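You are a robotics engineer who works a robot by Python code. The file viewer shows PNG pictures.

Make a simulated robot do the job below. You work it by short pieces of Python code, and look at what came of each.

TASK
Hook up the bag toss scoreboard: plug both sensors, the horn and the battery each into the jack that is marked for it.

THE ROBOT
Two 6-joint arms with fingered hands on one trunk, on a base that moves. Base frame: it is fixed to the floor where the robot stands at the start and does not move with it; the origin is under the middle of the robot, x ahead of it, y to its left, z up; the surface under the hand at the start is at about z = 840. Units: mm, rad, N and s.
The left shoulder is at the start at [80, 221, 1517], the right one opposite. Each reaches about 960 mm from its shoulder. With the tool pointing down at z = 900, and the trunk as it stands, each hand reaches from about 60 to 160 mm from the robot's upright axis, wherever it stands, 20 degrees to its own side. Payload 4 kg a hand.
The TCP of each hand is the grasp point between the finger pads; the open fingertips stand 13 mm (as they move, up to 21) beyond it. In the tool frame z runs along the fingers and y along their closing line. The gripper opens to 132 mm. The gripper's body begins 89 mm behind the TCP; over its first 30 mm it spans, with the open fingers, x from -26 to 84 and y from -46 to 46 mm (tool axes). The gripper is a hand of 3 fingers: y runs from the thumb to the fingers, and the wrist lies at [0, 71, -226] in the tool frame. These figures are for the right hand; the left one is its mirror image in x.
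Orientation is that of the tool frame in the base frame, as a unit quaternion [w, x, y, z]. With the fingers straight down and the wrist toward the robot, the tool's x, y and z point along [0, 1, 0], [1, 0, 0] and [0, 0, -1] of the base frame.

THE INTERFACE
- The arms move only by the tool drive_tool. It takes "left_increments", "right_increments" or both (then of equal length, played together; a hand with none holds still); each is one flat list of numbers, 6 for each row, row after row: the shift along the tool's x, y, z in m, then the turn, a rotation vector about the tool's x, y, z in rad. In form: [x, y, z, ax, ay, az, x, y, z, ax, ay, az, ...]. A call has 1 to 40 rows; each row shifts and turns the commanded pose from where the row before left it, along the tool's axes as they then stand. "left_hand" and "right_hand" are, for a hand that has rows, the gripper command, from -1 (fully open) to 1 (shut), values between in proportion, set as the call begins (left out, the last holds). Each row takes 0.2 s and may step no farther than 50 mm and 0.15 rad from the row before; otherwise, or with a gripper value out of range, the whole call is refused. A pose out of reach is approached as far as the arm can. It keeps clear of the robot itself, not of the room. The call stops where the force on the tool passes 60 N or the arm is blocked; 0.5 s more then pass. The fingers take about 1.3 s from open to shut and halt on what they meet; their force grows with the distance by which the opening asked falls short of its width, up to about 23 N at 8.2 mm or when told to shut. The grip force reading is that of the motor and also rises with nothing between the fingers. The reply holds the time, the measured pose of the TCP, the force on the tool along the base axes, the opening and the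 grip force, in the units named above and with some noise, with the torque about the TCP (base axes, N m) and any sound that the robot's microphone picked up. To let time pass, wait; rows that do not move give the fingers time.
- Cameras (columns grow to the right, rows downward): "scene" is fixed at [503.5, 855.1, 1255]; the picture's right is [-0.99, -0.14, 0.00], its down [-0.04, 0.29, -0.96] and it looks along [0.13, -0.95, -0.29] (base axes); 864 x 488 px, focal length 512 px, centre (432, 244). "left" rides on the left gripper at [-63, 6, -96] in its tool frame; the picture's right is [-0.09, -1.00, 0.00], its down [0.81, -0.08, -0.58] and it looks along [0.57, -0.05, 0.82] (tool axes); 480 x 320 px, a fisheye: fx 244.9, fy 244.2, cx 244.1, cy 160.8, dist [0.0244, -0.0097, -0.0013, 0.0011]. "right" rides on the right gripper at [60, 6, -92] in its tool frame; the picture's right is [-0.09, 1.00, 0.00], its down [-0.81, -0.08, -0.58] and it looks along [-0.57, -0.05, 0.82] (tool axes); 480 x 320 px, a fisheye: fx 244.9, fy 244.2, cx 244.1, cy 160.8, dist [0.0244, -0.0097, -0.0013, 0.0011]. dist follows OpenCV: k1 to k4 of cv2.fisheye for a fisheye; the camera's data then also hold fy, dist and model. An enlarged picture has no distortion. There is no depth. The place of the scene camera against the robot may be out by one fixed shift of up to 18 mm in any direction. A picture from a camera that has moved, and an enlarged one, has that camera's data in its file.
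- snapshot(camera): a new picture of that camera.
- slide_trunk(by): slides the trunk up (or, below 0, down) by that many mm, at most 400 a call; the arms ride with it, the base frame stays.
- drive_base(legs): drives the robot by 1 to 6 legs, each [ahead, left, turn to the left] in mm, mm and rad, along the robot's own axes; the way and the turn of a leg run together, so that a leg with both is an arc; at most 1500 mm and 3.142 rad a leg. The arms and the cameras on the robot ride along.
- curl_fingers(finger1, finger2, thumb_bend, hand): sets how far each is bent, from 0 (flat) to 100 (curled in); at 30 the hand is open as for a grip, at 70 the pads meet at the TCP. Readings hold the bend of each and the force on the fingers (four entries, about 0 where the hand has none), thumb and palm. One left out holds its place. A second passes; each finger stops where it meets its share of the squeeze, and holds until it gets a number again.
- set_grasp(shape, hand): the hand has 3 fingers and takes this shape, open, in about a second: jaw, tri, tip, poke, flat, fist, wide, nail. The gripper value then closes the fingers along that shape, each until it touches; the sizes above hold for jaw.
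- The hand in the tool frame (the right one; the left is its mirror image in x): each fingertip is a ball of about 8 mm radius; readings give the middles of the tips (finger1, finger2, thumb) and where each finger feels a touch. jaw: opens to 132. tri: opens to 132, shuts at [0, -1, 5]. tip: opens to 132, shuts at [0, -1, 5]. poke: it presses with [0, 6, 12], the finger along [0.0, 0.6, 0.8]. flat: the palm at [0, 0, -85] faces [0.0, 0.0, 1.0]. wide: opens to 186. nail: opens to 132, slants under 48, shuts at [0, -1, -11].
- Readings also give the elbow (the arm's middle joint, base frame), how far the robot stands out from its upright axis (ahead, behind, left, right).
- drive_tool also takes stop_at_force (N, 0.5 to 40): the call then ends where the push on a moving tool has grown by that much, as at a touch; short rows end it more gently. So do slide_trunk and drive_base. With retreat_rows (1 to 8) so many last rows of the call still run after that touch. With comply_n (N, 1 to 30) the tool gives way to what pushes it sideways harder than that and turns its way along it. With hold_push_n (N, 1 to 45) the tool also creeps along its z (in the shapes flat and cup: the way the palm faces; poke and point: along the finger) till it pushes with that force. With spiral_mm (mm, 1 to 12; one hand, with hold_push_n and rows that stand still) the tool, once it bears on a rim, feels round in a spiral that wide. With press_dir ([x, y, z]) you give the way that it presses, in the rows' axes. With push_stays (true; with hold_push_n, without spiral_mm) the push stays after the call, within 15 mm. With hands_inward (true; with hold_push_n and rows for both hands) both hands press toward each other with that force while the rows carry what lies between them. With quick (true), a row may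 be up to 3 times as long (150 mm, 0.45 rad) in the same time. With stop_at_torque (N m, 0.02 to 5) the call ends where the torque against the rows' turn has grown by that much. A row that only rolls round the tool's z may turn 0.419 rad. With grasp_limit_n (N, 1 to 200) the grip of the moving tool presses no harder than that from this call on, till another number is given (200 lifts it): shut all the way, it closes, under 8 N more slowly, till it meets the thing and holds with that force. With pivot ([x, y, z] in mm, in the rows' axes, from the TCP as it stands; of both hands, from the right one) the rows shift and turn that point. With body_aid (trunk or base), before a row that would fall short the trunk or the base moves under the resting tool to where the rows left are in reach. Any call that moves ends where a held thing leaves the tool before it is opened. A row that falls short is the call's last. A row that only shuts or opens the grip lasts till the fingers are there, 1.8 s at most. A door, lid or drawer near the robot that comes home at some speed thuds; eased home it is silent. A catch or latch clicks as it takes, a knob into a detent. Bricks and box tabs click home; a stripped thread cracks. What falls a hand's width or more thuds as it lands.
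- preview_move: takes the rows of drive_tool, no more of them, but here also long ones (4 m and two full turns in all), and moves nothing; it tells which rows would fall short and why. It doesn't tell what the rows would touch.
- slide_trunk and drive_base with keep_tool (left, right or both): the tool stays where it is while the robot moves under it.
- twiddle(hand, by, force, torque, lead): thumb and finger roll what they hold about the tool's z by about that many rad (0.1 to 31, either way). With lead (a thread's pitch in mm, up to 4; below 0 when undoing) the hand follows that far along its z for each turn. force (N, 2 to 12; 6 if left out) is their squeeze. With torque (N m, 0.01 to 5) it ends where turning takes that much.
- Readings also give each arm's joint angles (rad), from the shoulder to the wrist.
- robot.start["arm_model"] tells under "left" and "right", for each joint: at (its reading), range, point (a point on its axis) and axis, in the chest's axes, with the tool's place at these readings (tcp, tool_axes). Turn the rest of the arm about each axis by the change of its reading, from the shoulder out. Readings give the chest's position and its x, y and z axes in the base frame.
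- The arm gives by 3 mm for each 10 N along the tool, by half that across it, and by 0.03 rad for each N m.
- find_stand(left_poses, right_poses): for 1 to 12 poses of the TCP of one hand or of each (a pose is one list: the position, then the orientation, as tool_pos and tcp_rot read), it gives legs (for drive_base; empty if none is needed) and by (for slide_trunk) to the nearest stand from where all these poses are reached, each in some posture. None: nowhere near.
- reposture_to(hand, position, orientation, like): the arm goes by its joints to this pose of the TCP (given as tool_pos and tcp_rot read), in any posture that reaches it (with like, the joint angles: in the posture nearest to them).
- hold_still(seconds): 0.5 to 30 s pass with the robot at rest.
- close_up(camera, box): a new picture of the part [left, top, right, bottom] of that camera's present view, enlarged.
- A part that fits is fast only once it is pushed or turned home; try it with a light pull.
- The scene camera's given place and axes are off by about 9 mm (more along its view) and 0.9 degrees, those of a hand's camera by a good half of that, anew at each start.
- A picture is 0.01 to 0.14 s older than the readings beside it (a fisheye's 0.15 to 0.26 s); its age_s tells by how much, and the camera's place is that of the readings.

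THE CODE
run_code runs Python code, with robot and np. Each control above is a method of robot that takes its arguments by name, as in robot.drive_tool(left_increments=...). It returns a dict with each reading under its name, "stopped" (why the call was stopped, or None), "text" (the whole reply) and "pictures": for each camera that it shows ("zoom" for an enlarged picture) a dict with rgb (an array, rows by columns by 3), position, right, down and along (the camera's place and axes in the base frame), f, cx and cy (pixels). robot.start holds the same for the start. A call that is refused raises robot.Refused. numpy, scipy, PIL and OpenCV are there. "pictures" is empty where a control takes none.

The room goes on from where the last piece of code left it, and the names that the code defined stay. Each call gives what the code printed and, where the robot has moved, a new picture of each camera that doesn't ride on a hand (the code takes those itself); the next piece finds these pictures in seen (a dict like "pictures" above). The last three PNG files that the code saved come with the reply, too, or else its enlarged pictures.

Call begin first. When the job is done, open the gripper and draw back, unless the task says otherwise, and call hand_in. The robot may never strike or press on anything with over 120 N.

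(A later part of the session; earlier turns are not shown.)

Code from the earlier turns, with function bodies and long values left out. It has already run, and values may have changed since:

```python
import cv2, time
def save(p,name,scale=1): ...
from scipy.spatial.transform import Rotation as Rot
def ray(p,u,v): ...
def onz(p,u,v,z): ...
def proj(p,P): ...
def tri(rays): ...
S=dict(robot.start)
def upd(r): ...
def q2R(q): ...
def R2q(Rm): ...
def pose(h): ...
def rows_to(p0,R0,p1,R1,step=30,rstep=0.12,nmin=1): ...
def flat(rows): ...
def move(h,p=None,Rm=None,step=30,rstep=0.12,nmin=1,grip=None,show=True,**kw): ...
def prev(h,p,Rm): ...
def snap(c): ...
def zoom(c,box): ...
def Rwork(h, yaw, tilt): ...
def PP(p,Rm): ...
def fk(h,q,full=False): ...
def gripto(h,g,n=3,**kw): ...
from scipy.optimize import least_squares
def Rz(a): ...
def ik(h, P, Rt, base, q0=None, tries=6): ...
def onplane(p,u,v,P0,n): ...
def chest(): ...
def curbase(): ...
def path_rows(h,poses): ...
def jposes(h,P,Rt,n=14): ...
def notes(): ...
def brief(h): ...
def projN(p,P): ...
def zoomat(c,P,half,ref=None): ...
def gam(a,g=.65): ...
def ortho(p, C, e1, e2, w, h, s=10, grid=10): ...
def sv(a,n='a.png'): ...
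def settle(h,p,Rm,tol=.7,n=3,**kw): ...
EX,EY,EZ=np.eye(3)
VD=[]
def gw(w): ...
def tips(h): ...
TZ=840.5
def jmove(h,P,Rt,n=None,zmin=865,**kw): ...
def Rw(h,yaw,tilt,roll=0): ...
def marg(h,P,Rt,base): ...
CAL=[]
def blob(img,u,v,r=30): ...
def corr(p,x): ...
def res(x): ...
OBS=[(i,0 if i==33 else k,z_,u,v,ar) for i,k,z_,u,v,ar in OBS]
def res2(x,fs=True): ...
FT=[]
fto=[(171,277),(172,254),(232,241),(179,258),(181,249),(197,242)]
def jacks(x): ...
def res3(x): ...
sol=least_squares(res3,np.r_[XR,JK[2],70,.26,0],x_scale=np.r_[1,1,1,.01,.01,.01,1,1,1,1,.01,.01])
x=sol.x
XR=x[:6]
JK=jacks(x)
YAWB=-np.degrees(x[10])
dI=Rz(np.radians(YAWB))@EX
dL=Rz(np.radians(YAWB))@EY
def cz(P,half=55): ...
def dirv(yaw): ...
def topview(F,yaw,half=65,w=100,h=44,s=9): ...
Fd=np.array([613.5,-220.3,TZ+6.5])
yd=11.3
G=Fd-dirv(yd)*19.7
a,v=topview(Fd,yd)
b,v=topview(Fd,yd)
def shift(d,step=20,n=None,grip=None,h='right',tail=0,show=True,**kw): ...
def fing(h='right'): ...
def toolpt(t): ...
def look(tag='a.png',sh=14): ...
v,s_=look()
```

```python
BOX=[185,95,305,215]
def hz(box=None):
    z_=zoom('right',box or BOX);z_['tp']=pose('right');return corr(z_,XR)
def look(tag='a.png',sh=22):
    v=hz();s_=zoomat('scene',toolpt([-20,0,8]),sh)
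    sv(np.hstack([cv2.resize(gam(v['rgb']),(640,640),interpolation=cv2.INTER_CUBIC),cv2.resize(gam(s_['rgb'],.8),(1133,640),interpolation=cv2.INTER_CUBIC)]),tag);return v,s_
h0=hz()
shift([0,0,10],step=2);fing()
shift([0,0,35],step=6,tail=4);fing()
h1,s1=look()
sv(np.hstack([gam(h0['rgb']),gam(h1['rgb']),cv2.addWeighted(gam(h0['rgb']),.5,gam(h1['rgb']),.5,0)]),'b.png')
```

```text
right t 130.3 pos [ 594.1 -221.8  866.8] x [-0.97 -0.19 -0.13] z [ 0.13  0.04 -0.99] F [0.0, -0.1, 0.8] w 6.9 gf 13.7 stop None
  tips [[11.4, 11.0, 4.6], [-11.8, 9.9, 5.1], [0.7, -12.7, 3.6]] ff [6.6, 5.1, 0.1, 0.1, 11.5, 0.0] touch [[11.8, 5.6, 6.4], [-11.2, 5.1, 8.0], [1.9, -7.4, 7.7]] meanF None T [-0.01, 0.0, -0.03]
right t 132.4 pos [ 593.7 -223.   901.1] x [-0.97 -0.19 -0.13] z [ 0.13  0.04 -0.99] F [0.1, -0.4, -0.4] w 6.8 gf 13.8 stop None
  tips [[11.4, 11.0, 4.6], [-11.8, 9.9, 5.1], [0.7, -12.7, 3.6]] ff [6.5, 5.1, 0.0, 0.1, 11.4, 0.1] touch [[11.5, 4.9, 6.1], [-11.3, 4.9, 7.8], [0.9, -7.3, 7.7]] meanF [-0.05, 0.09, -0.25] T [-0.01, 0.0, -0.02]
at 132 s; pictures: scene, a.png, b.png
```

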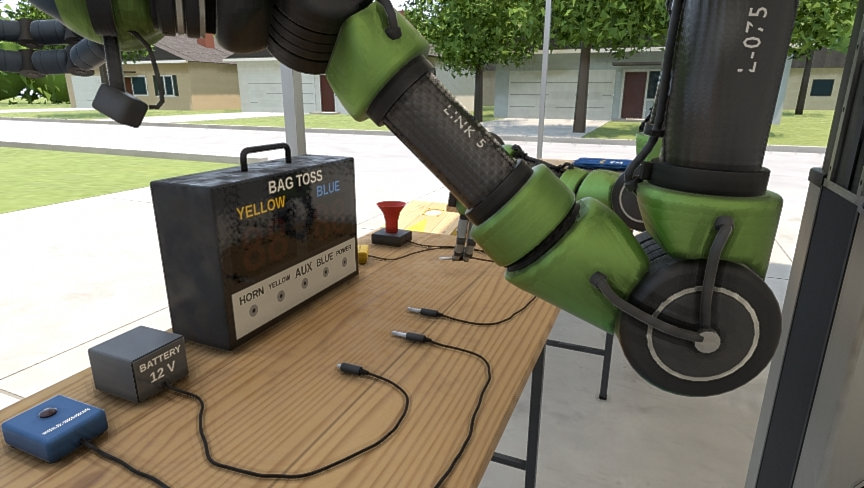

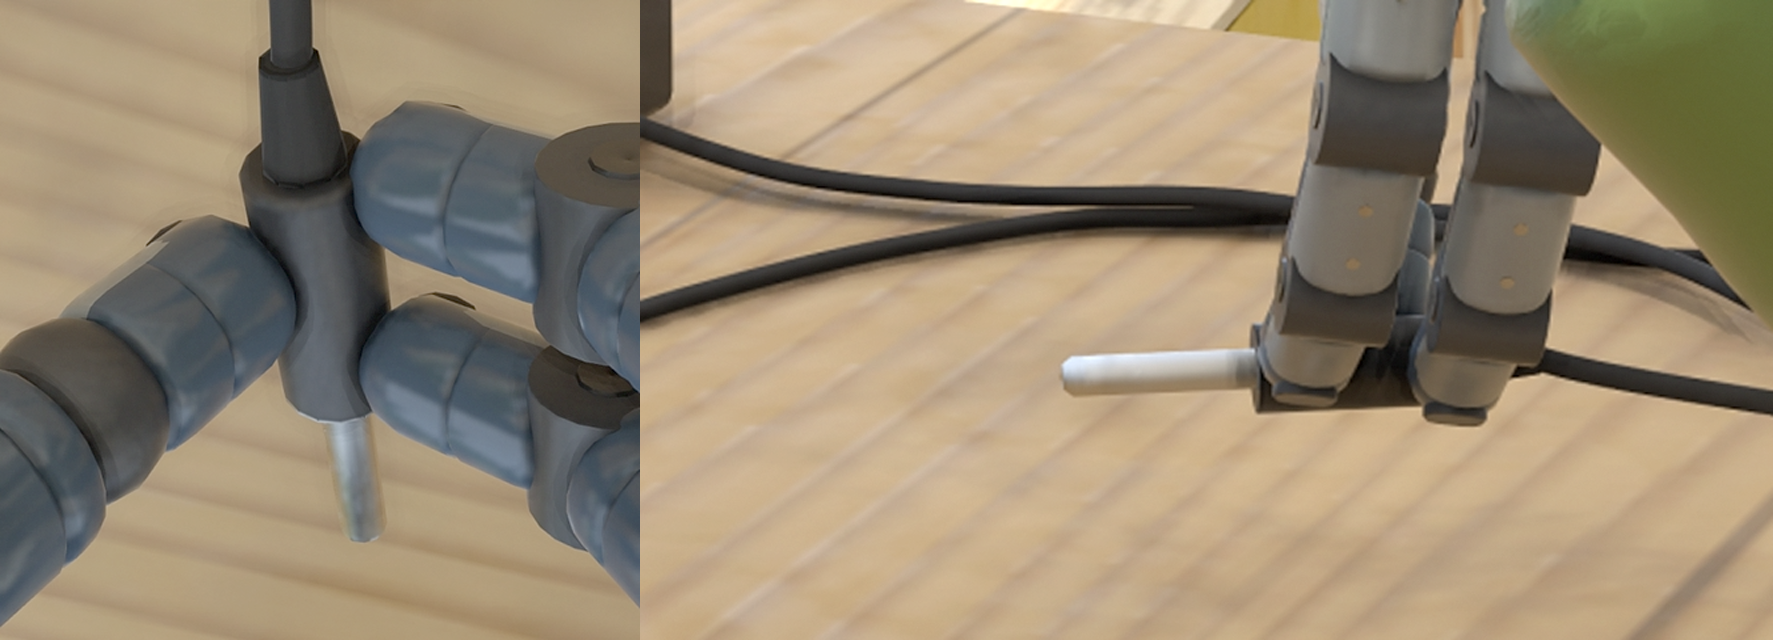

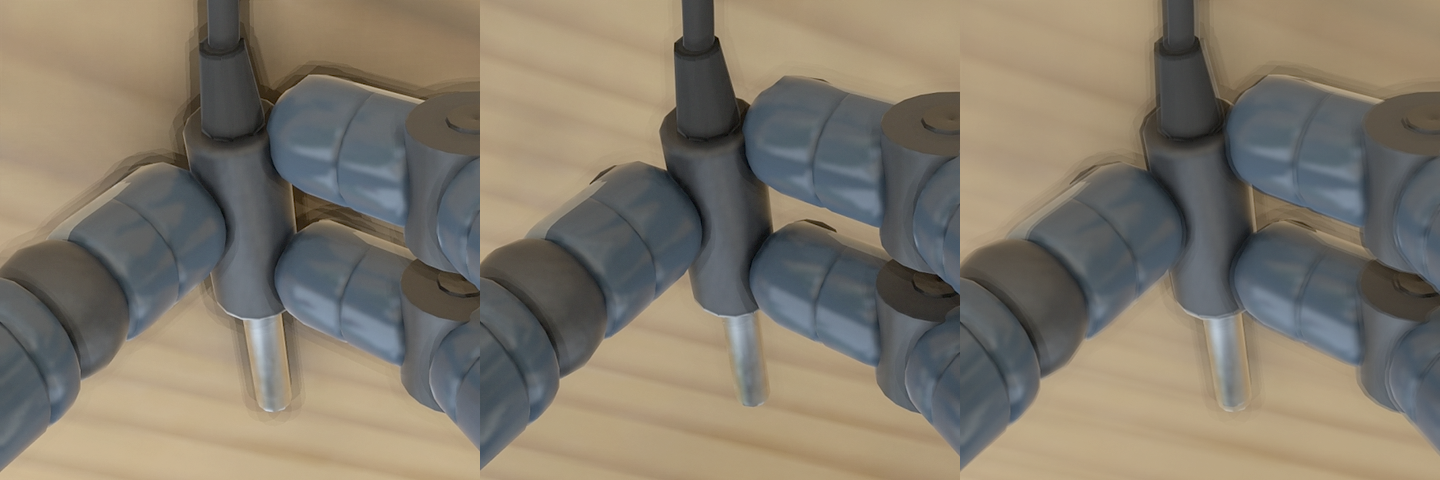

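```python
def carry(P,Rm,f=4,step=5):
    p0,R0=pose('right');n=int(min(40,max(np.ceil(np.linalg.norm(np.array(P)-p0)/step),np.ceil(Rot.from_matrix(R0.T@Rm).magnitude()/.04))))
    return move('right',P,Rm,step=50,rstep=.14,nmin=n,stop_at_force=f)
r=carry([740,-160,908],Rw('right',0,10))
if not r['stopped']:
    P=JK[3]-dI*85;P[2]=903
    r=carry(P,Rw('right',YAWB,10))
upd(robot.hold_still(seconds=1));fing()
h2,s2=look()
sv(gam(zoom('scene',[230,190,560,376])['rgb'],.85),'b.png')
```

```text
right t 137.2 pos [ 685.9 -181.3  907.3] x [-0.98 -0.07 -0.16] z [ 0.16  0.01 -0.99] F [0.6, -0.4, 0.3] w 0.0 gf 9.7 stop stopped in row 22 (right hand): the held thing left the tool; the commanded pose is now the measured one
   >> stopped in row 22 (right hand): the held thing left the tool; the commanded pose is now the measured one
  tips [[11.8, 2.7, 3.5], [-12.5, 2.3, 4.3], [-0.4, -3.2, 3.5]] ff [0.0, 0.0, 0.0, 0.0, 0.0, 0.0] touch None meanF [0.02, -0.36, 0.01] T [0.0, 0.0, 0.03]
at 141 s; pictures: scene, a.png, b.png
```

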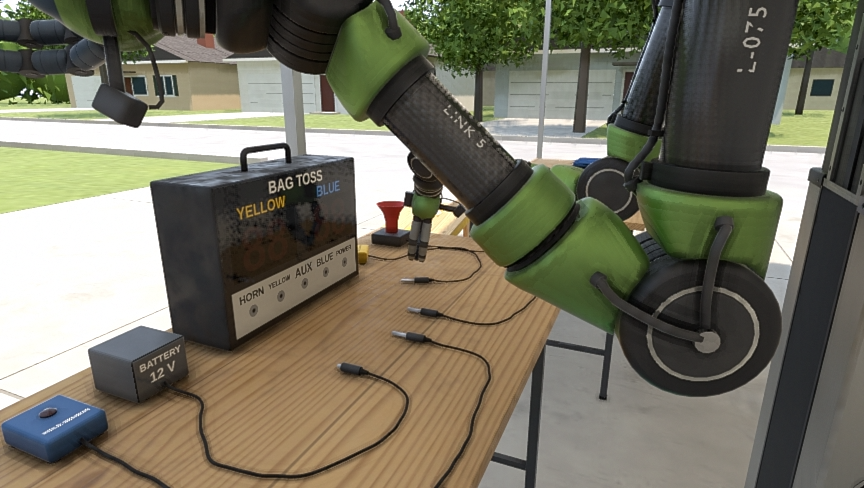

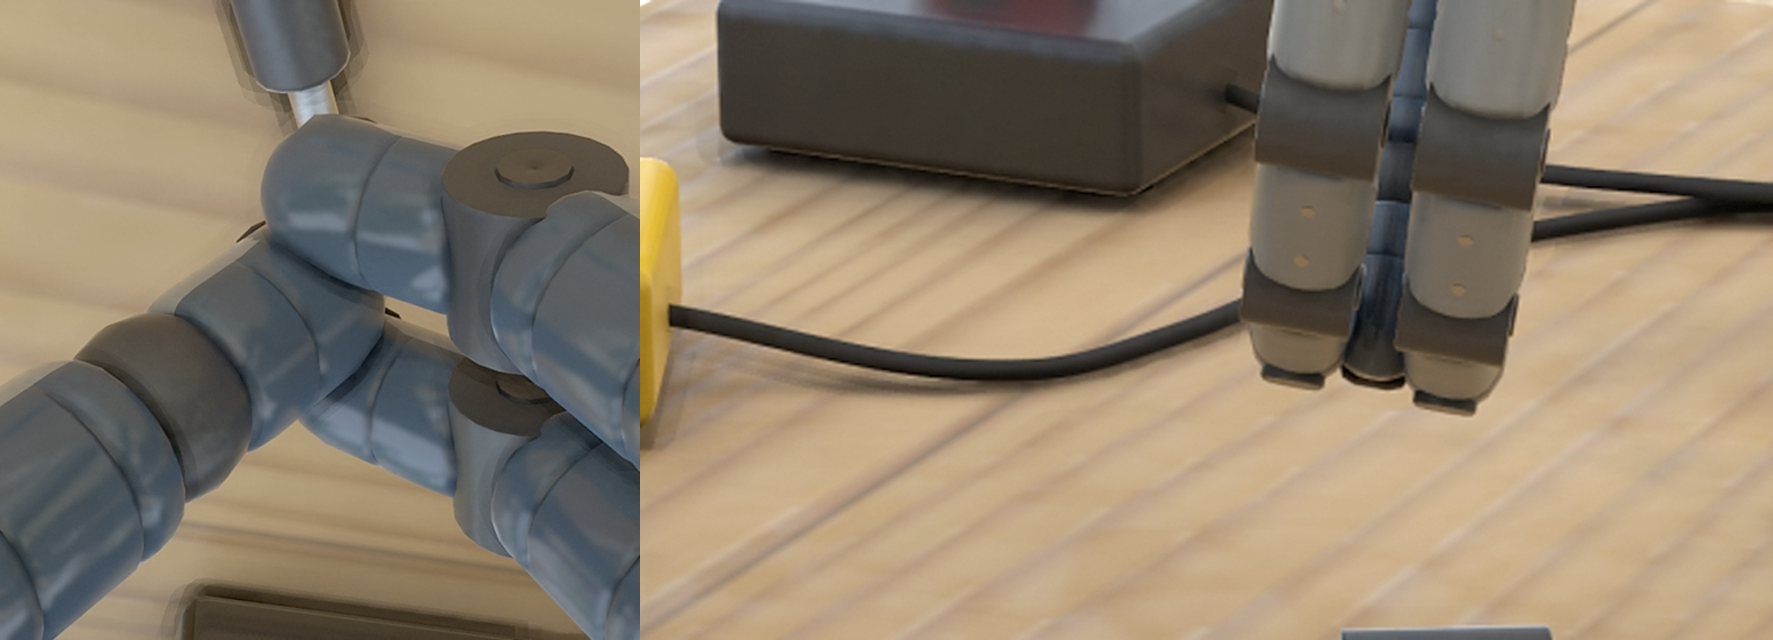

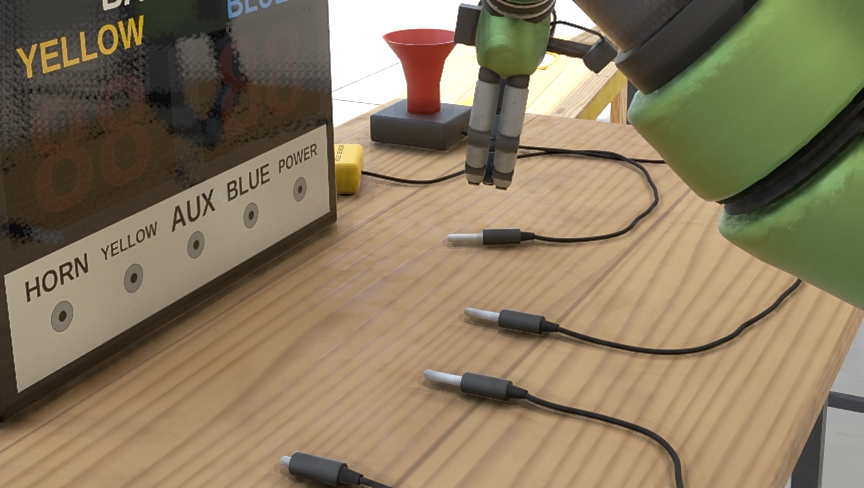

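```python
shift([0,0,10])
upd(robot.set_grasp(shape='nail',hand='right'))
gripto('right',gw(30),6);fing()
move('right',[675,-183,880],Rw('right',5,5));upd(robot.hold_still(seconds=.6))
Fd=np.array([700,-180,TZ+7]);yd=5
a,v=topview(Fd,yd,70,110,60,9);sv(a);sv(gam(v['rgb']),'b.png')
```

```text
right t 144.1 pos [ 685.9 -180.6  916.5] x [-0.98 -0.07 -0.16] z [ 0.16  0.01 -0.99] F [-0.5, 0.7, -0.6] w 0.0 gf 13.7 stop None
  tips [[11.7, 21.6, -11.4], [-12.3, 22.6, -10.9], [0.3, -24.1, -12.3]] ff [0.0, 0.1, 0.1, 0.1, 0.0, 0.0] touch None meanF [0.09, 0.07, 0.03] T [0.01, -0.02, -0.01]
right t 149.4 pos [ 675.1 -183.1  879.9] x [-0.99 -0.09 -0.09] z [ 0.09  0.01 -1.  ] F [1.0, -0.3, -0.4] w 29.4 gf 0.0 stop None
at 150 s; pictures: scene, a.png, b.png
```

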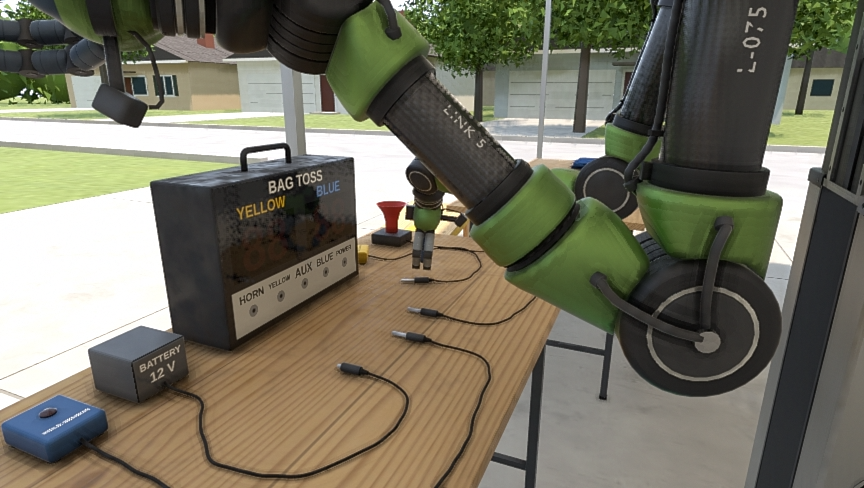

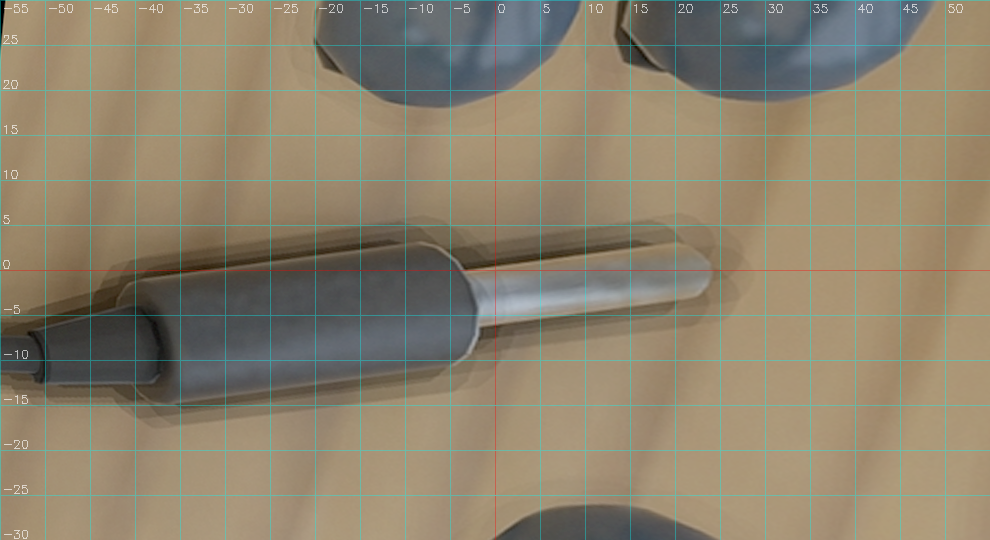

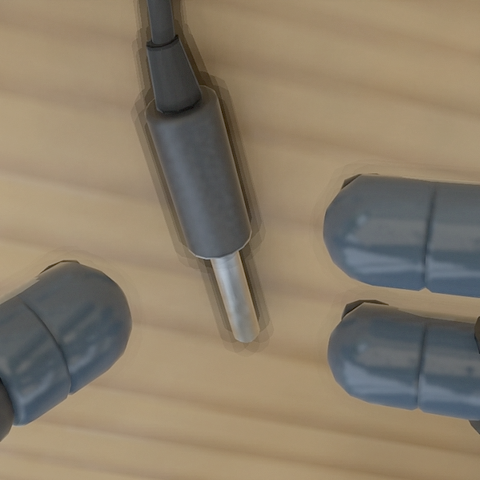

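```python
def rel(F,yaw,a,b):return F+dirv(yaw)*a+np.cross(EZ,dirv(yaw))*b
Fd=rel(Fd,yd,-6,-3.6);yd=13.3
def Gfor(F,yaw,tilt,back,z,zt=-11.5):
    G=F-dirv(yaw)*(back+zt*np.sin(np.radians(tilt)))+np.cross(EZ,dirv(yaw))*0.6;G=G.copy();G[2]=z;return G
move('right',Gfor(Fd,yd,4,20,856),Rw('right',yd,4),grip=gw(25),nmin=5);upd(robot.hold_still(seconds=.6))
a,v=topview(Fd,yd);sv(a,'c.png');print('TCP rel',(pose('right')[0]-Fd)@dirv(yd),(pose('right')[0]-Fd)@np.cross(EZ,dirv(yd)))
v,s_=look()
```

```text
right t 151.6 pos [ 675.8 -189.6  856. ] x [-0.97 -0.23 -0.07] z [ 0.07  0.01 -1.  ] F [-0.7, 0.0, -0.2] w 24.2 gf 0.0 stop None
TCP rel -19.25126120035401 -1.2967986523396784
at 152 s; pictures: scene, c.png, a.png
```

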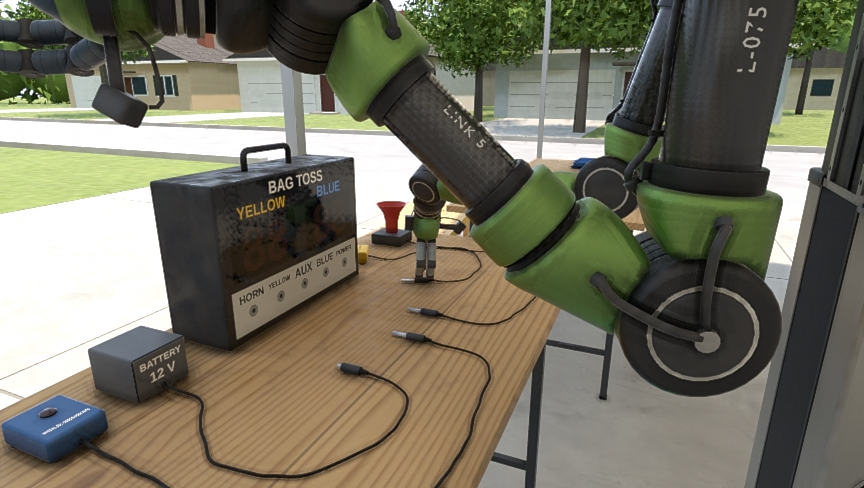

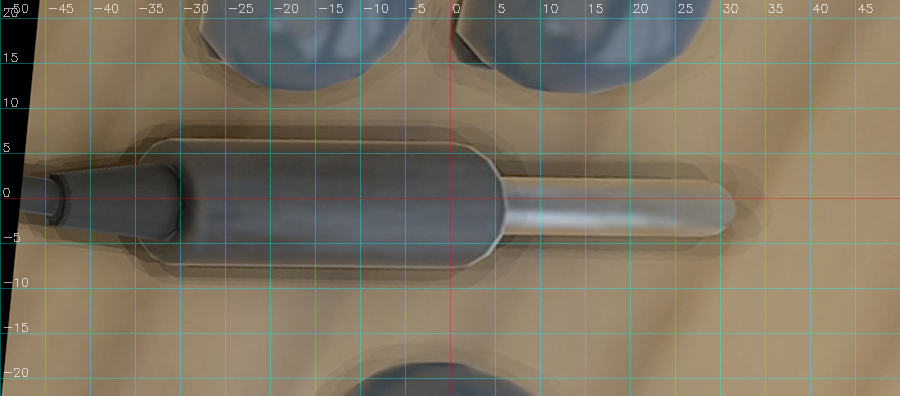

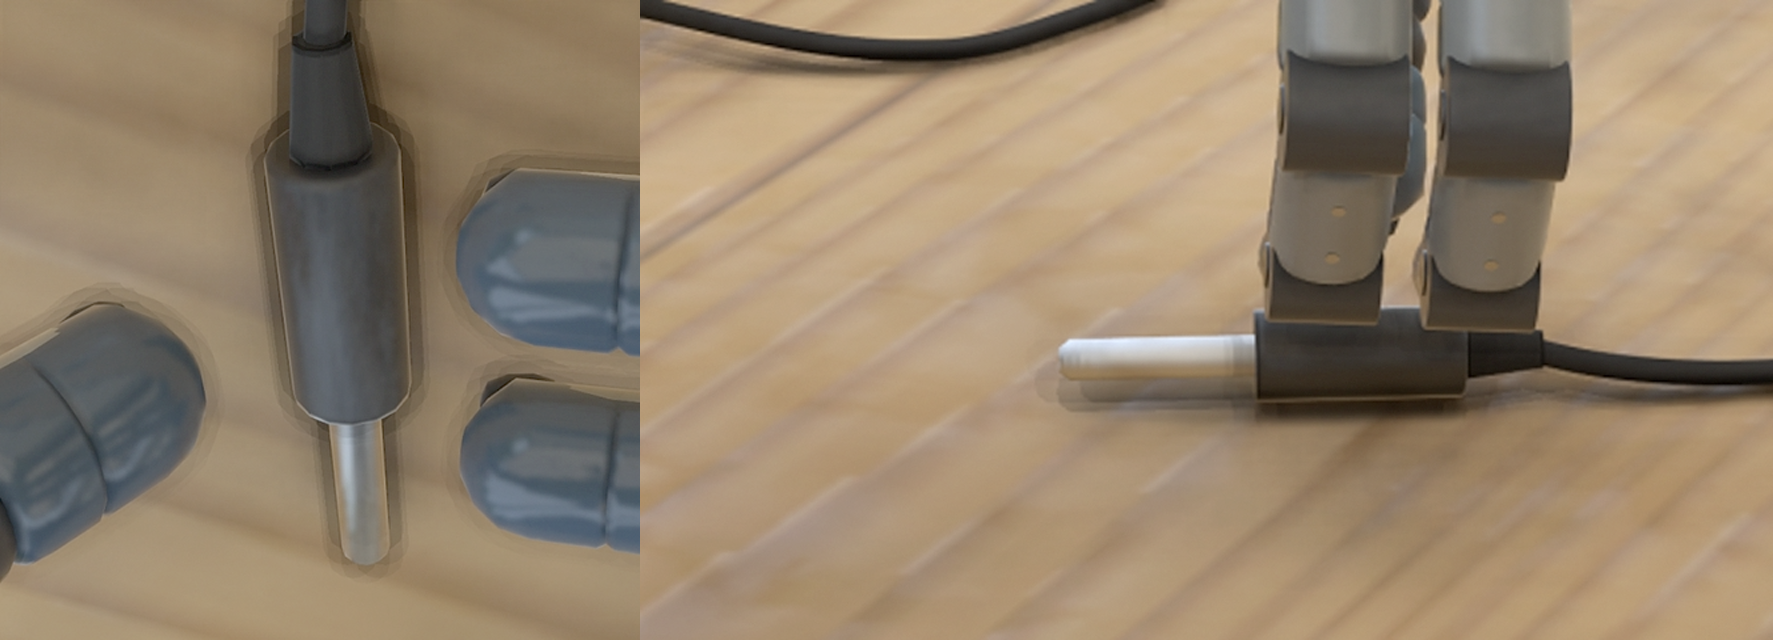

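```python
shift(rel(np.zeros(3),yd,0.8,1.2)+[0,0,-6],n=2)
shift([0,0,-14],step=.8,stop_at_force=2.5);upd(robot.hold_still(seconds=.6));brief('right');fing()
gripto('right',1,8,grasp_limit_n=9,hold_push_n=3);brief('right');fing()
h0=hz();s0=zoomat('scene',toolpt([-20,0,-8]),22)
shift([0,0,7],step=1.5,tail=3);fing()
hs=[hz()]
for i in range(3):
    upd(robot.hold_still(seconds=5));print(S['right_gripper_width'],S['right_grip_force']);fing();hs.append(hz())
v,s_=look()
sv(np.hstack([gam(h0['rgb']),gam(hs[0]['rgb']),gam(hs[-1]['rgb']),np.clip(np.abs(hs[0]['rgb'].astype(int)-hs[-1]['rgb'])*4,0,255).astype(np.uint8)]),'b.png')
```

```text
right t 153.0 pos [ 677.3 -187.1  850.9] x [-0.97 -0.23 -0.07] z [ 0.07  0.01 -1.  ] F [0.4, 0.5, 0.0] w 24.2 gf 0.1 stop None
right t 157.2 pos [ 675.3 -188.3  839. ] x [-0.97 -0.23 -0.07] z [ 0.07  0.01 -1.  ] F [0.5, 0.8, 0.8] w 24.8 gf 0.2 stop stopped in row 18 (right hand): the force on the tool changed by as much as was asked; the commanded pose now lies on the row's line, as far along as the tool got
   >> stopped in row 18 (right hand): the force on the tool changed by as much as was asked; the commanded pose now lies on the row's line, as far along as the tool got
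right t 157.8 pos [ 675.5 -187.8  839.2] x [-0.97 -0.23 -0.07] z [ 0.07  0.01 -1.  ] F [-1.5, -0.8, 2.1] w 24.7 gf 0.1 stop None
  tips [[11.9, 20.5, -10.7], [-12.9, 20.3, -11.0], [0.2, -21.8, -12.3]] ff [0.0, 0.0, 0.0, 0.0, 1.8, 0.0] touch [None, None, [5.4, -21.1, -1.1]] meanF [-0.27, 0.2, 1.49] T [-0.07, 0.02, 0.03]
right t 161.2 pos [ 676.2 -187.2  838.2] x [-0.97 -0.23 -0.07] z [ 0.07  0.01 -1.  ] F [-0.3, 1.0, 1.8] w 10.4 gf 9.1 stop None
  tips [[12.3, 12.3, -11.2], [-12.7, 12.7, -11.8], [-0.7, -12.4, -12.6]] ff [4.5, 4.0, 0.0, 0.0, 8.6, 0.0] touch [[11.9, 6.6, -9.6], [-11.2, 7.2, -10.0], [1.4, -6.2, -11.3]] meanF [0.08, 0.92, 3.54] T [0.0, -0.04, 0.03]
right t 162.9 pos [ 675.7 -187.1  844.5] x [-0.97 -0.23 -0.07] z [ 0.07  0.01 -1.  ] F [-0.5, -0.3, 0.1] w 10.0 gf 9.0 stop None
  tips [[12.3, 12.3, -11.2], [-12.7, 12.7, -11.8], [-0.7, -12.4, -12.6]] ff [3.7, 3.1, 0.1, 0.0, 7.0, 0.1] touch [[11.5, 6.1, -9.9], [-11.2, 7.4, -10.1], [0.5, -6.8, -11.2]] meanF [-0.05, -0.1, -0.12] T [0.01, 0.0, 0.04]
10.0 8.9
  tips [[12.3, 12.3, -11.2], [-12.7, 12.7, -11.8], [-0.7, -12.4, -12.6]] ff [3.7, 3.1, 0.0, 0.0, 7.1, 0.0] touch [[10.7, 5.6, -10.1], [-11.5, 6.4, -10.3], [-0.2, -6.9, -11.1]] meanF [0.13, -0.04, -0.04] T [0.02, -0.01, -0.02]
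9.1 9.3
  tips [[12.3, 12.3, -11.2], [-12.7, 12.7, -11.8], [-0.3, -14.1, -13.2]] ff [3.8, 3.6, 0.0, 0.1, 7.6, 0.0] touch [[12.2, 5.7, -9.5], [-10.9, 5.6, -8.7], [-0.1, -6.7, -11.2]] meanF [0.02, 0.09, -0.29] T [-0.01, -0.02, 0.01]
9.3 9.2
  tips [[12.3, 12.3, -11.2], [-12.7, 12.7, -11.8], [-0.3, -14.1, -12.1]] ff [3.7, 3.9, 0.0, 0.0, 7.9, 0.0] touch [[12.5, 5.9, -10.0], [-11.1, 6.2, -9.1], [0.3, -7.5, -11.1]] meanF [0.06, 0.02, -0.2] T [0.0, 0.04, 0.02]
at 178 s; pictures: scene, a.png, b.png
```

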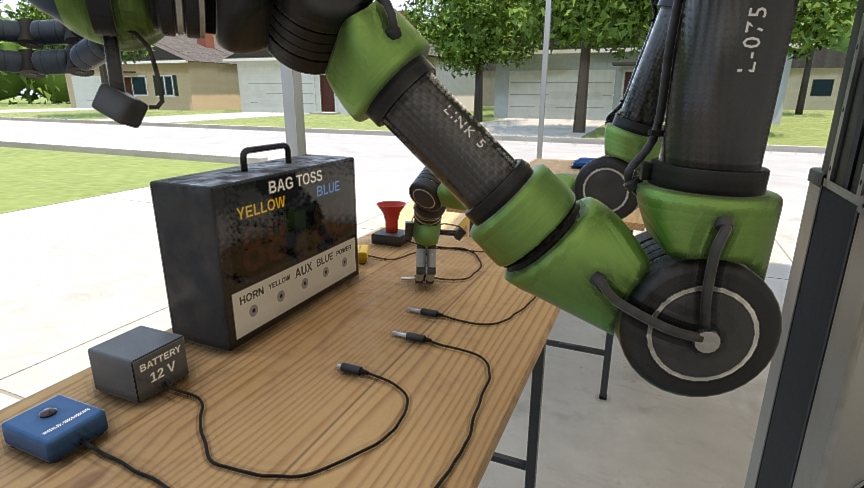

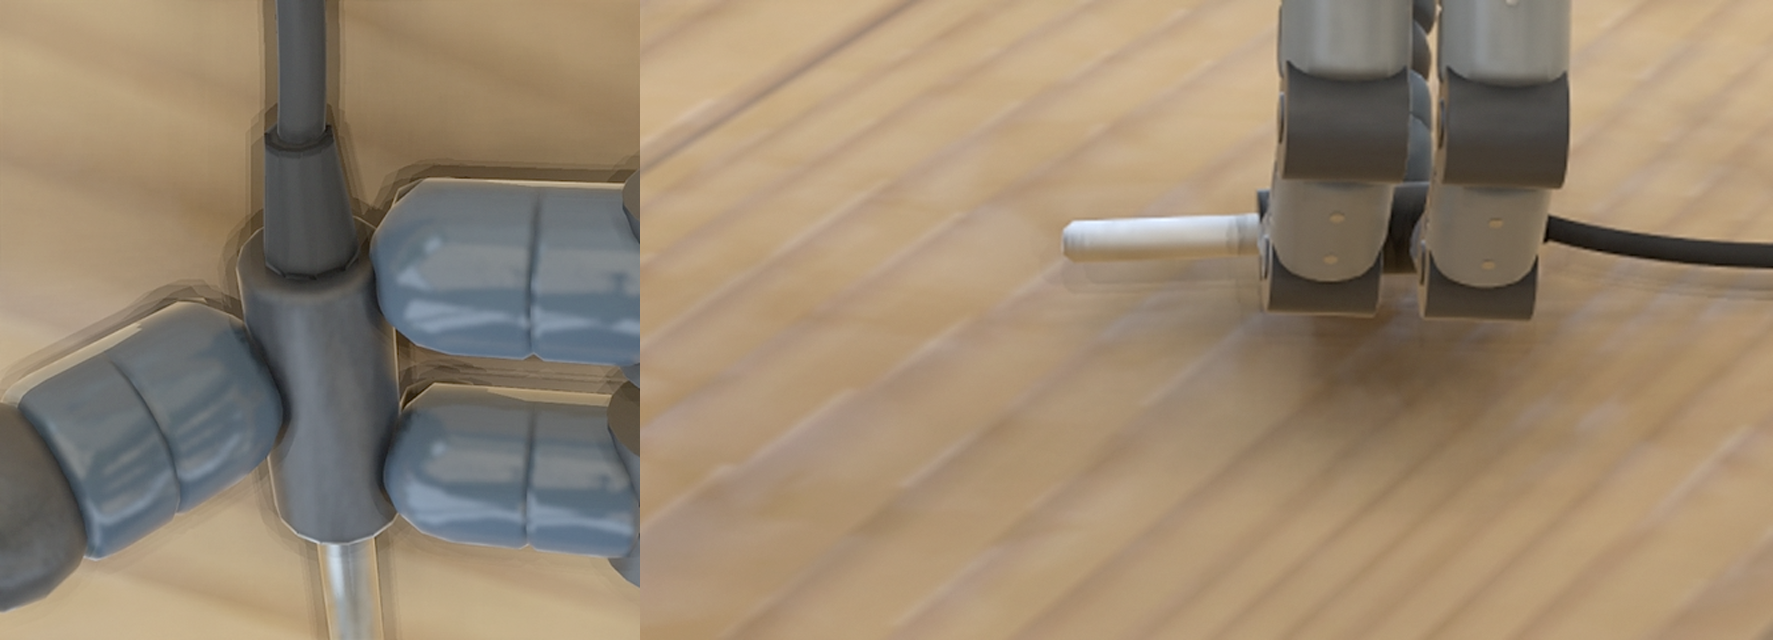

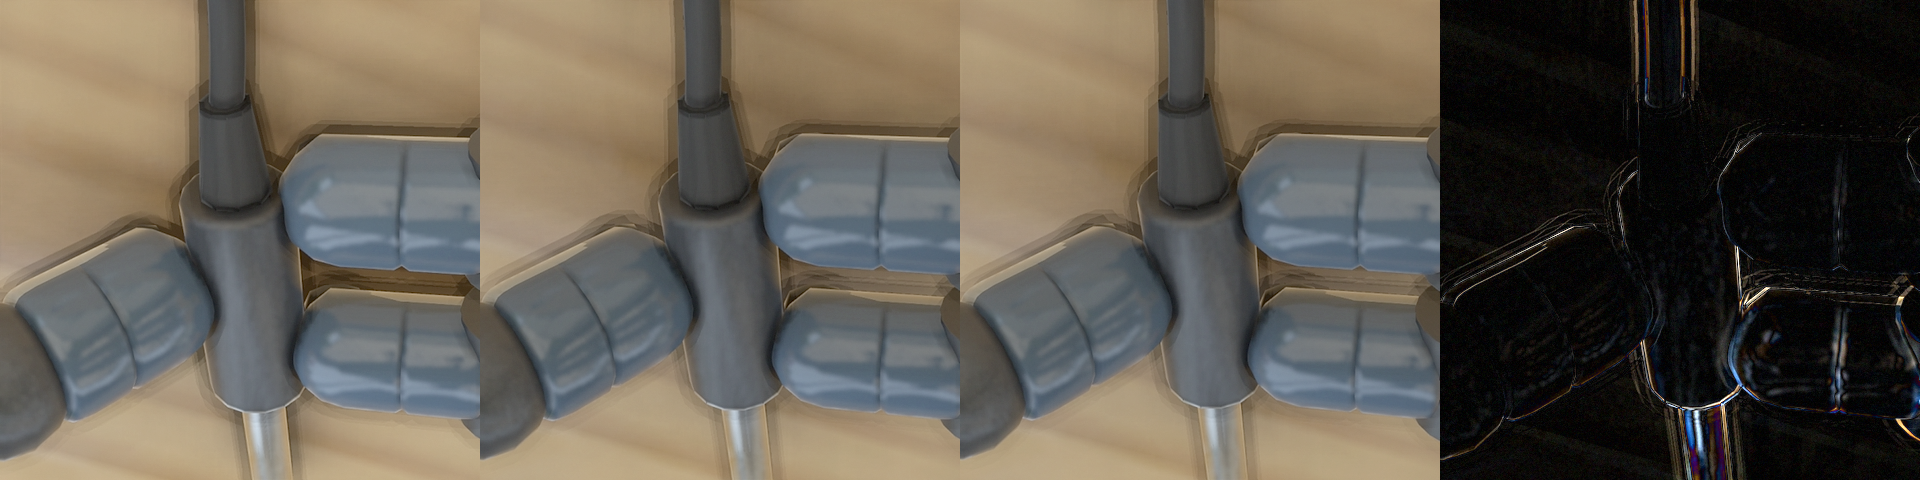

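```python
BOX=[185,115,305,235]
def lowcarry(P,Rm,step=12):
    p0,R0=pose('right');n=int(min(40,max(np.ceil(np.linalg.norm(np.array(P)-p0)/step),np.ceil(Rot.from_matrix(R0.T@Rm).magnitude()/.06))))
    r=move('right',P,Rm,step=50,rstep=.14,nmin=n);fing();return r
r=lowcarry([770,-110,849],Rw('right',5,5))
ha=hz()
if not r['stopped'] and S['right_gripper_width']>7.5:
    P=JK[3]-dI*75;P[2]=849
    r=lowcarry(P,Rw('right',YAWB,5))
hb=hz()
v,s_=look()
sv(np.hstack([gam(ha['rgb']),gam(hb['rgb'])]),'b.png')
```

```text
right t 180.6 pos [ 769.4 -111.8  849.7] x [-0.99 -0.09 -0.09] z [ 0.09  0.01 -1.  ] F [-0.1, -0.5, -0.4] w 9.3 gf 9.3 stop None
  tips [[12.3, 12.3, -11.2], [-12.7, 12.7, -11.8], [-0.3, -14.1, -12.1]] ff [3.6, 3.9, 0.0, 0.0, 7.7, 0.0] touch [[12.3, 5.6, -9.9], [-11.2, 5.9, -9.1], [-0.1, -6.4, -10.8]] meanF None T [0.0, 0.02, -0.01]
right t 185.0 pos [825.9  68.5 847.7] x [-0.96  0.26 -0.08] z [ 0.08 -0.03 -1.  ] F [-0.1, 0.2, 0.2] w 9.3 gf 8.9 stop None
  tips [[12.3, 12.3, -11.2], [-12.7, 12.7, -11.8], [-0.3, -14.1, -12.1]] ff [2.9, 3.9, 0.0, 0.1, 7.5, 0.0] touch [[11.3, 5.5, -11.4], [-11.4, 5.1, -8.0], [0.0, -6.7, -11.8]] meanF None T [0.01, 0.0, -0.02]
at 185 s; pictures: scene, a.png, b.png
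```

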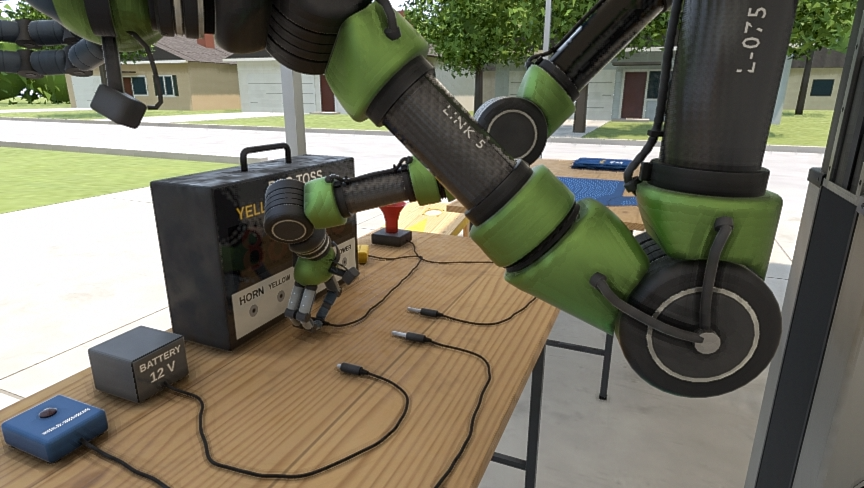

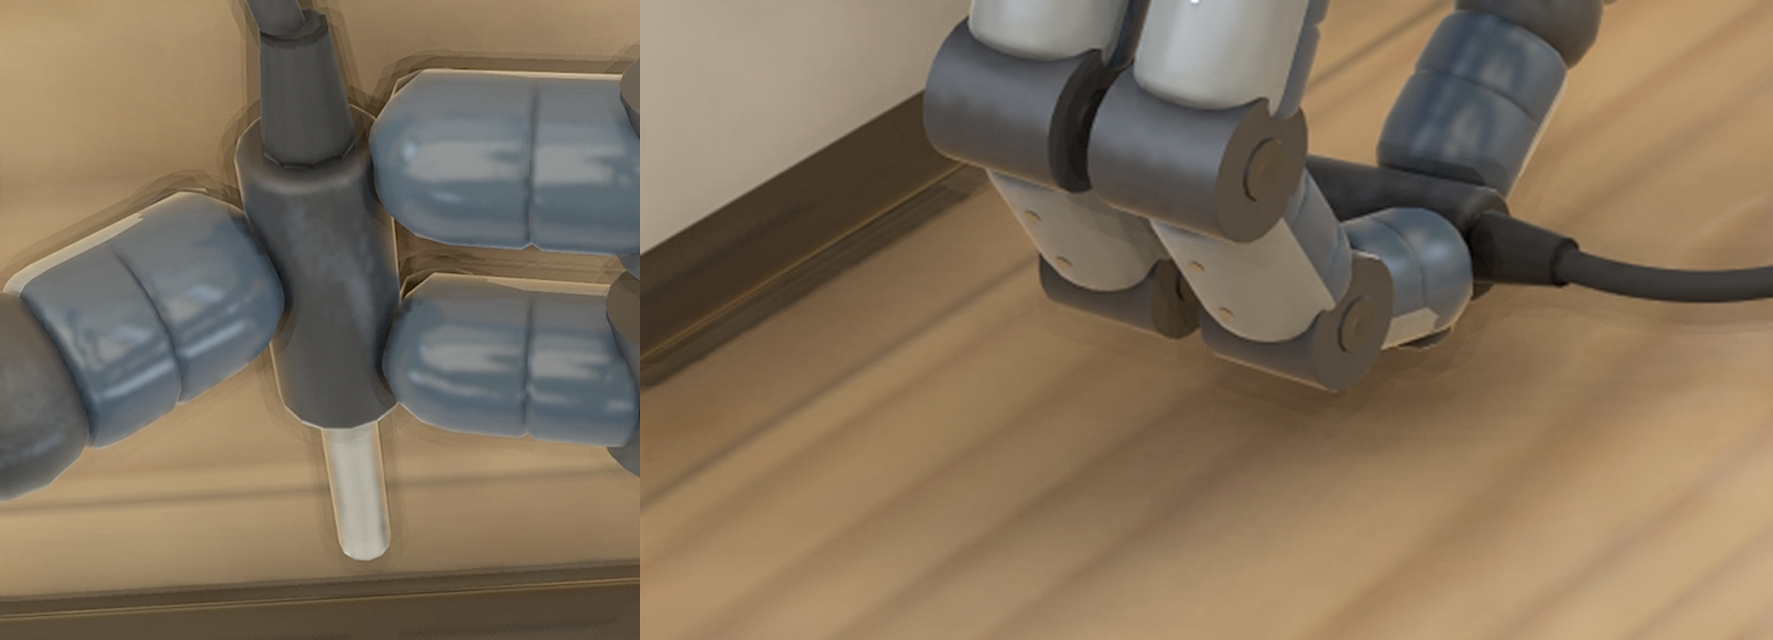

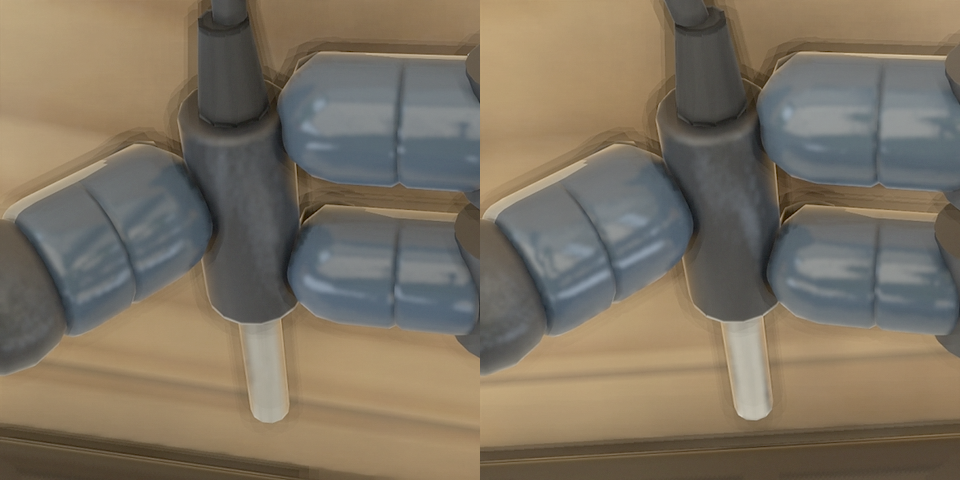

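```python
move('right',pose('right')[0]+dI*3,Rw('right',YAWB,6))
shift([0,0,-12],step=1,stop_at_force=2);fing()
gripto('right',gw(24),5);upd(robot.hold_still(seconds=.6));brief('right');fing()
p,Rm=pose('right');yd=YAWB;Fd=rel(p,yd,19,-.6);Fd[2]=TZ+7
a,v=topview(Fd,yd);sv(a,'c.png')
sv(gam(zoom('scene',[230,190,560,376])['rgb'],.85),'b.png')
```

```text
right t 185.7 pos [827.4  66.5 847.3] x [-0.96  0.26 -0.11] z [ 0.1  -0.02 -0.99] F [-0.8, 0.4, -0.7] w 9.3 gf 8.7 stop None
right t 188.7 pos [828.2  68.2 838.7] x [-0.96  0.27 -0.11] z [ 0.1  -0.02 -0.99] F [-0.7, -0.6, -0.2] w 9.4 gf 8.5 stop stopped in row 12 (right hand): the force on the tool changed by as much as was asked; the commanded pose now lies on the row's line, as far along as the tool got
   >> stopped in row 12 (right hand): the force on the tool changed by as much as was asked; the commanded pose now lies on the row's line, as far along as the tool got
  tips [[12.3, 12.3, -11.2], [-12.7, 12.7, -11.8], [1.0, -12.7, -13.2]] ff [3.1, 3.8, 0.0, 0.1, 8.1, 0.0] touch [[10.8, 5.7, -10.9], [-10.2, 5.9, -9.1], [-0.4, -6.9, -11.0]] meanF None T [-0.01, 0.04, 0.03]
right t 191.7 pos [828.   66.4 839. ] x [-0.96  0.27 -0.11] z [ 0.11 -0.02 -0.99] F [-0.2, -0.9, 2.5] w 25.0 gf 0.1 stop None
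  tips [[12.5, 20.6, -10.4], [-12.2, 19.2, -10.5], [-0.3, -22.3, -11.8]] ff [0.1, 0.1, 0.1, 0.1, 2.5, 0.1] touch [None, None, [4.6, -20.9, -1.7]] meanF [-0.39, -0.76, 2.03] T [-0.07, 0.04, -0.02]
at 192 s; pictures: scene, c.png, b.png
```

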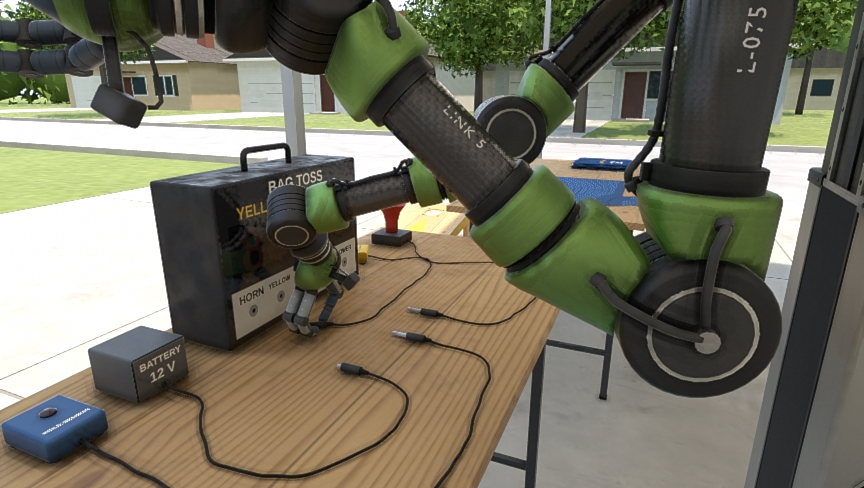

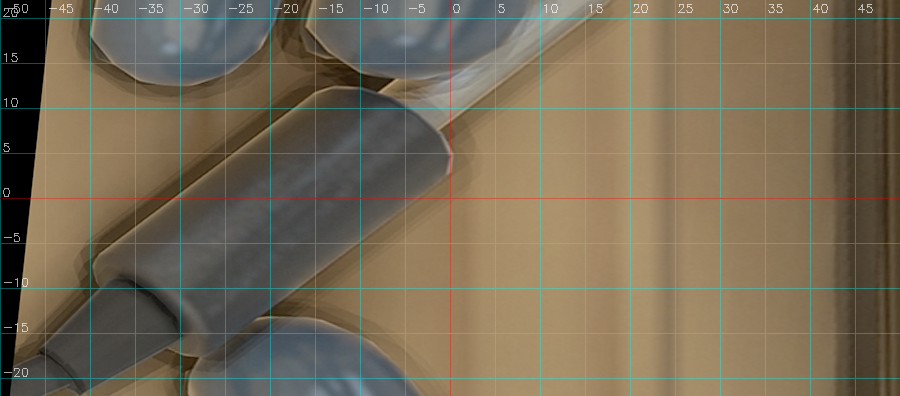

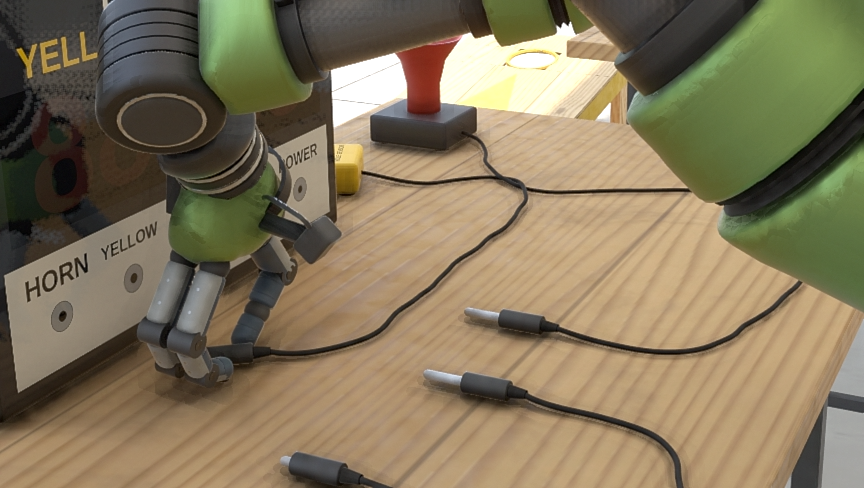

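```python
shift([0,0,2],grip=gw(40),n=4)
shift([0,0,30],step=6)
yd=15;p,Rm=pose('right')
move('right',p-dI*5,Rw('right',yd,4),grip=gw(30));upd(robot.hold_still(seconds=.6))
Fd=rel(Fd,YAWB,-6.5,7)
a,v=topview(Fd,yd,70,110,70,9);sv(a,'c.png')
```

```text
right t 193.2 pos [829.6  66.3 840.6] x [-0.96  0.27 -0.11] z [ 0.11 -0.02 -0.99] F [-0.1, 0.4, 1.2] w 39.8 gf 0.0 stop None
right t 194.8 pos [827.8  66.9 870.3] x [-0.96  0.27 -0.11] z [ 0.11 -0.02 -0.99] F [0.9, 0.3, 1.3] w 39.9 gf 0.0 stop None
right t 196.2 pos [821.9  67.7 871.1] x [-0.96 -0.26 -0.07] z [ 0.07  0.01 -1.  ] F [-1.1, -0.2, 0.2] w 29.3 gf 0.0 stop None
at 197 s; pictures: scene, c.png
```

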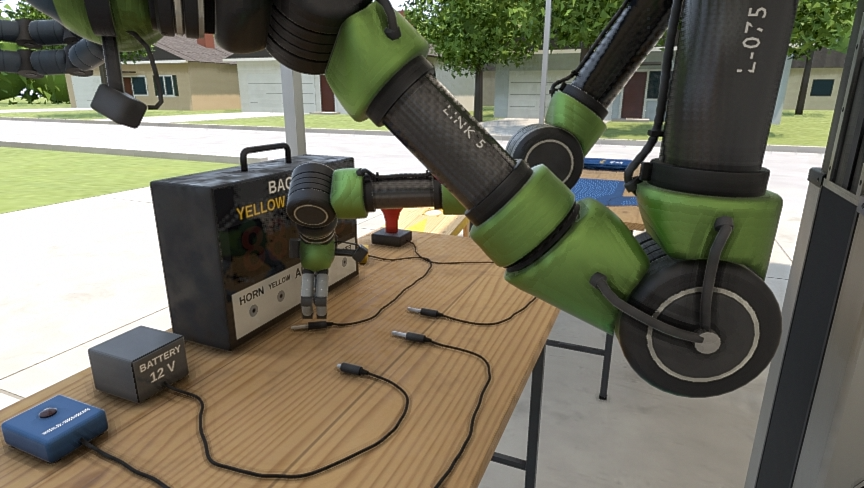

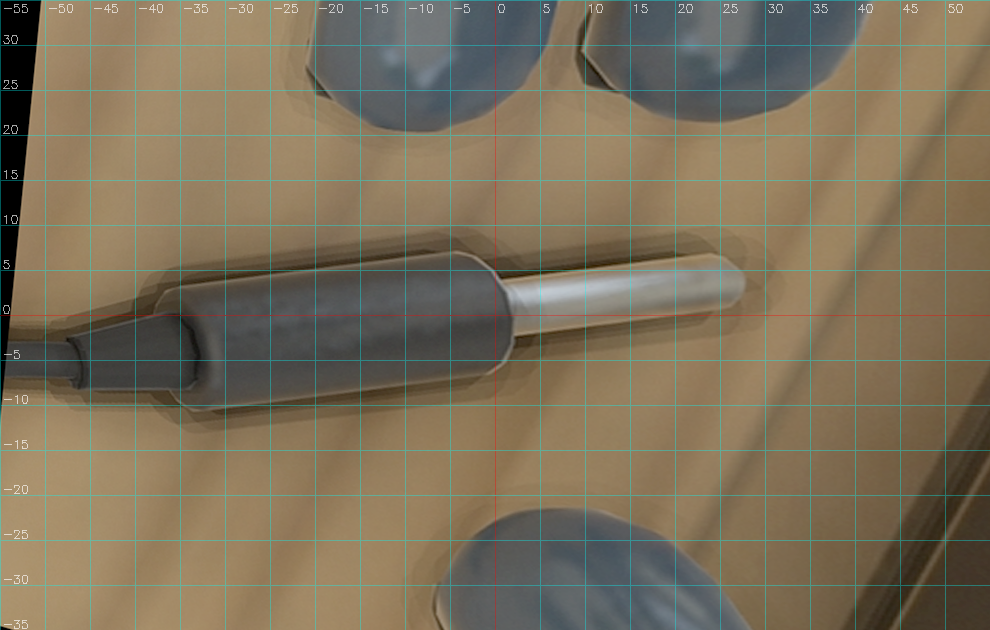

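```python
def hover(F,yaw,tilt=4,back=20,z=854):
    move('right',Gfor(F,yaw,tilt,back,z+12),Rw('right',yaw,tilt),grip=gw(26),nmin=3,show=False)
    shift([0,0,-12],n=3,tail=3)
    a,v=topview(F,yaw);sv(a,'c.png');p=v['tp'][0]
    print('TCP rel',(p-F)@dirv(yaw),(p-F)@np.cross(EZ,dirv(yaw)),'yaw',np.degrees(np.arctan2(-v['tp'][1][0,1],v['tp'][1][1,1])))
Fd=rel(Fd,yd,-2.3,.5);yd=22
hover(Fd,yd)
```

```text
right t 199.2 pos [822.8  63.6 855.2] x [-0.92 -0.38 -0.07] z [ 0.06  0.03 -1.  ] F [0.2, 0.4, 0.8] w 24.9 gf 0.2 stop None
TCP rel -17.472551502480872 1.0452838455738604 yaw 22.39596320168071
at 199 s; pictures: scene, c.png
```

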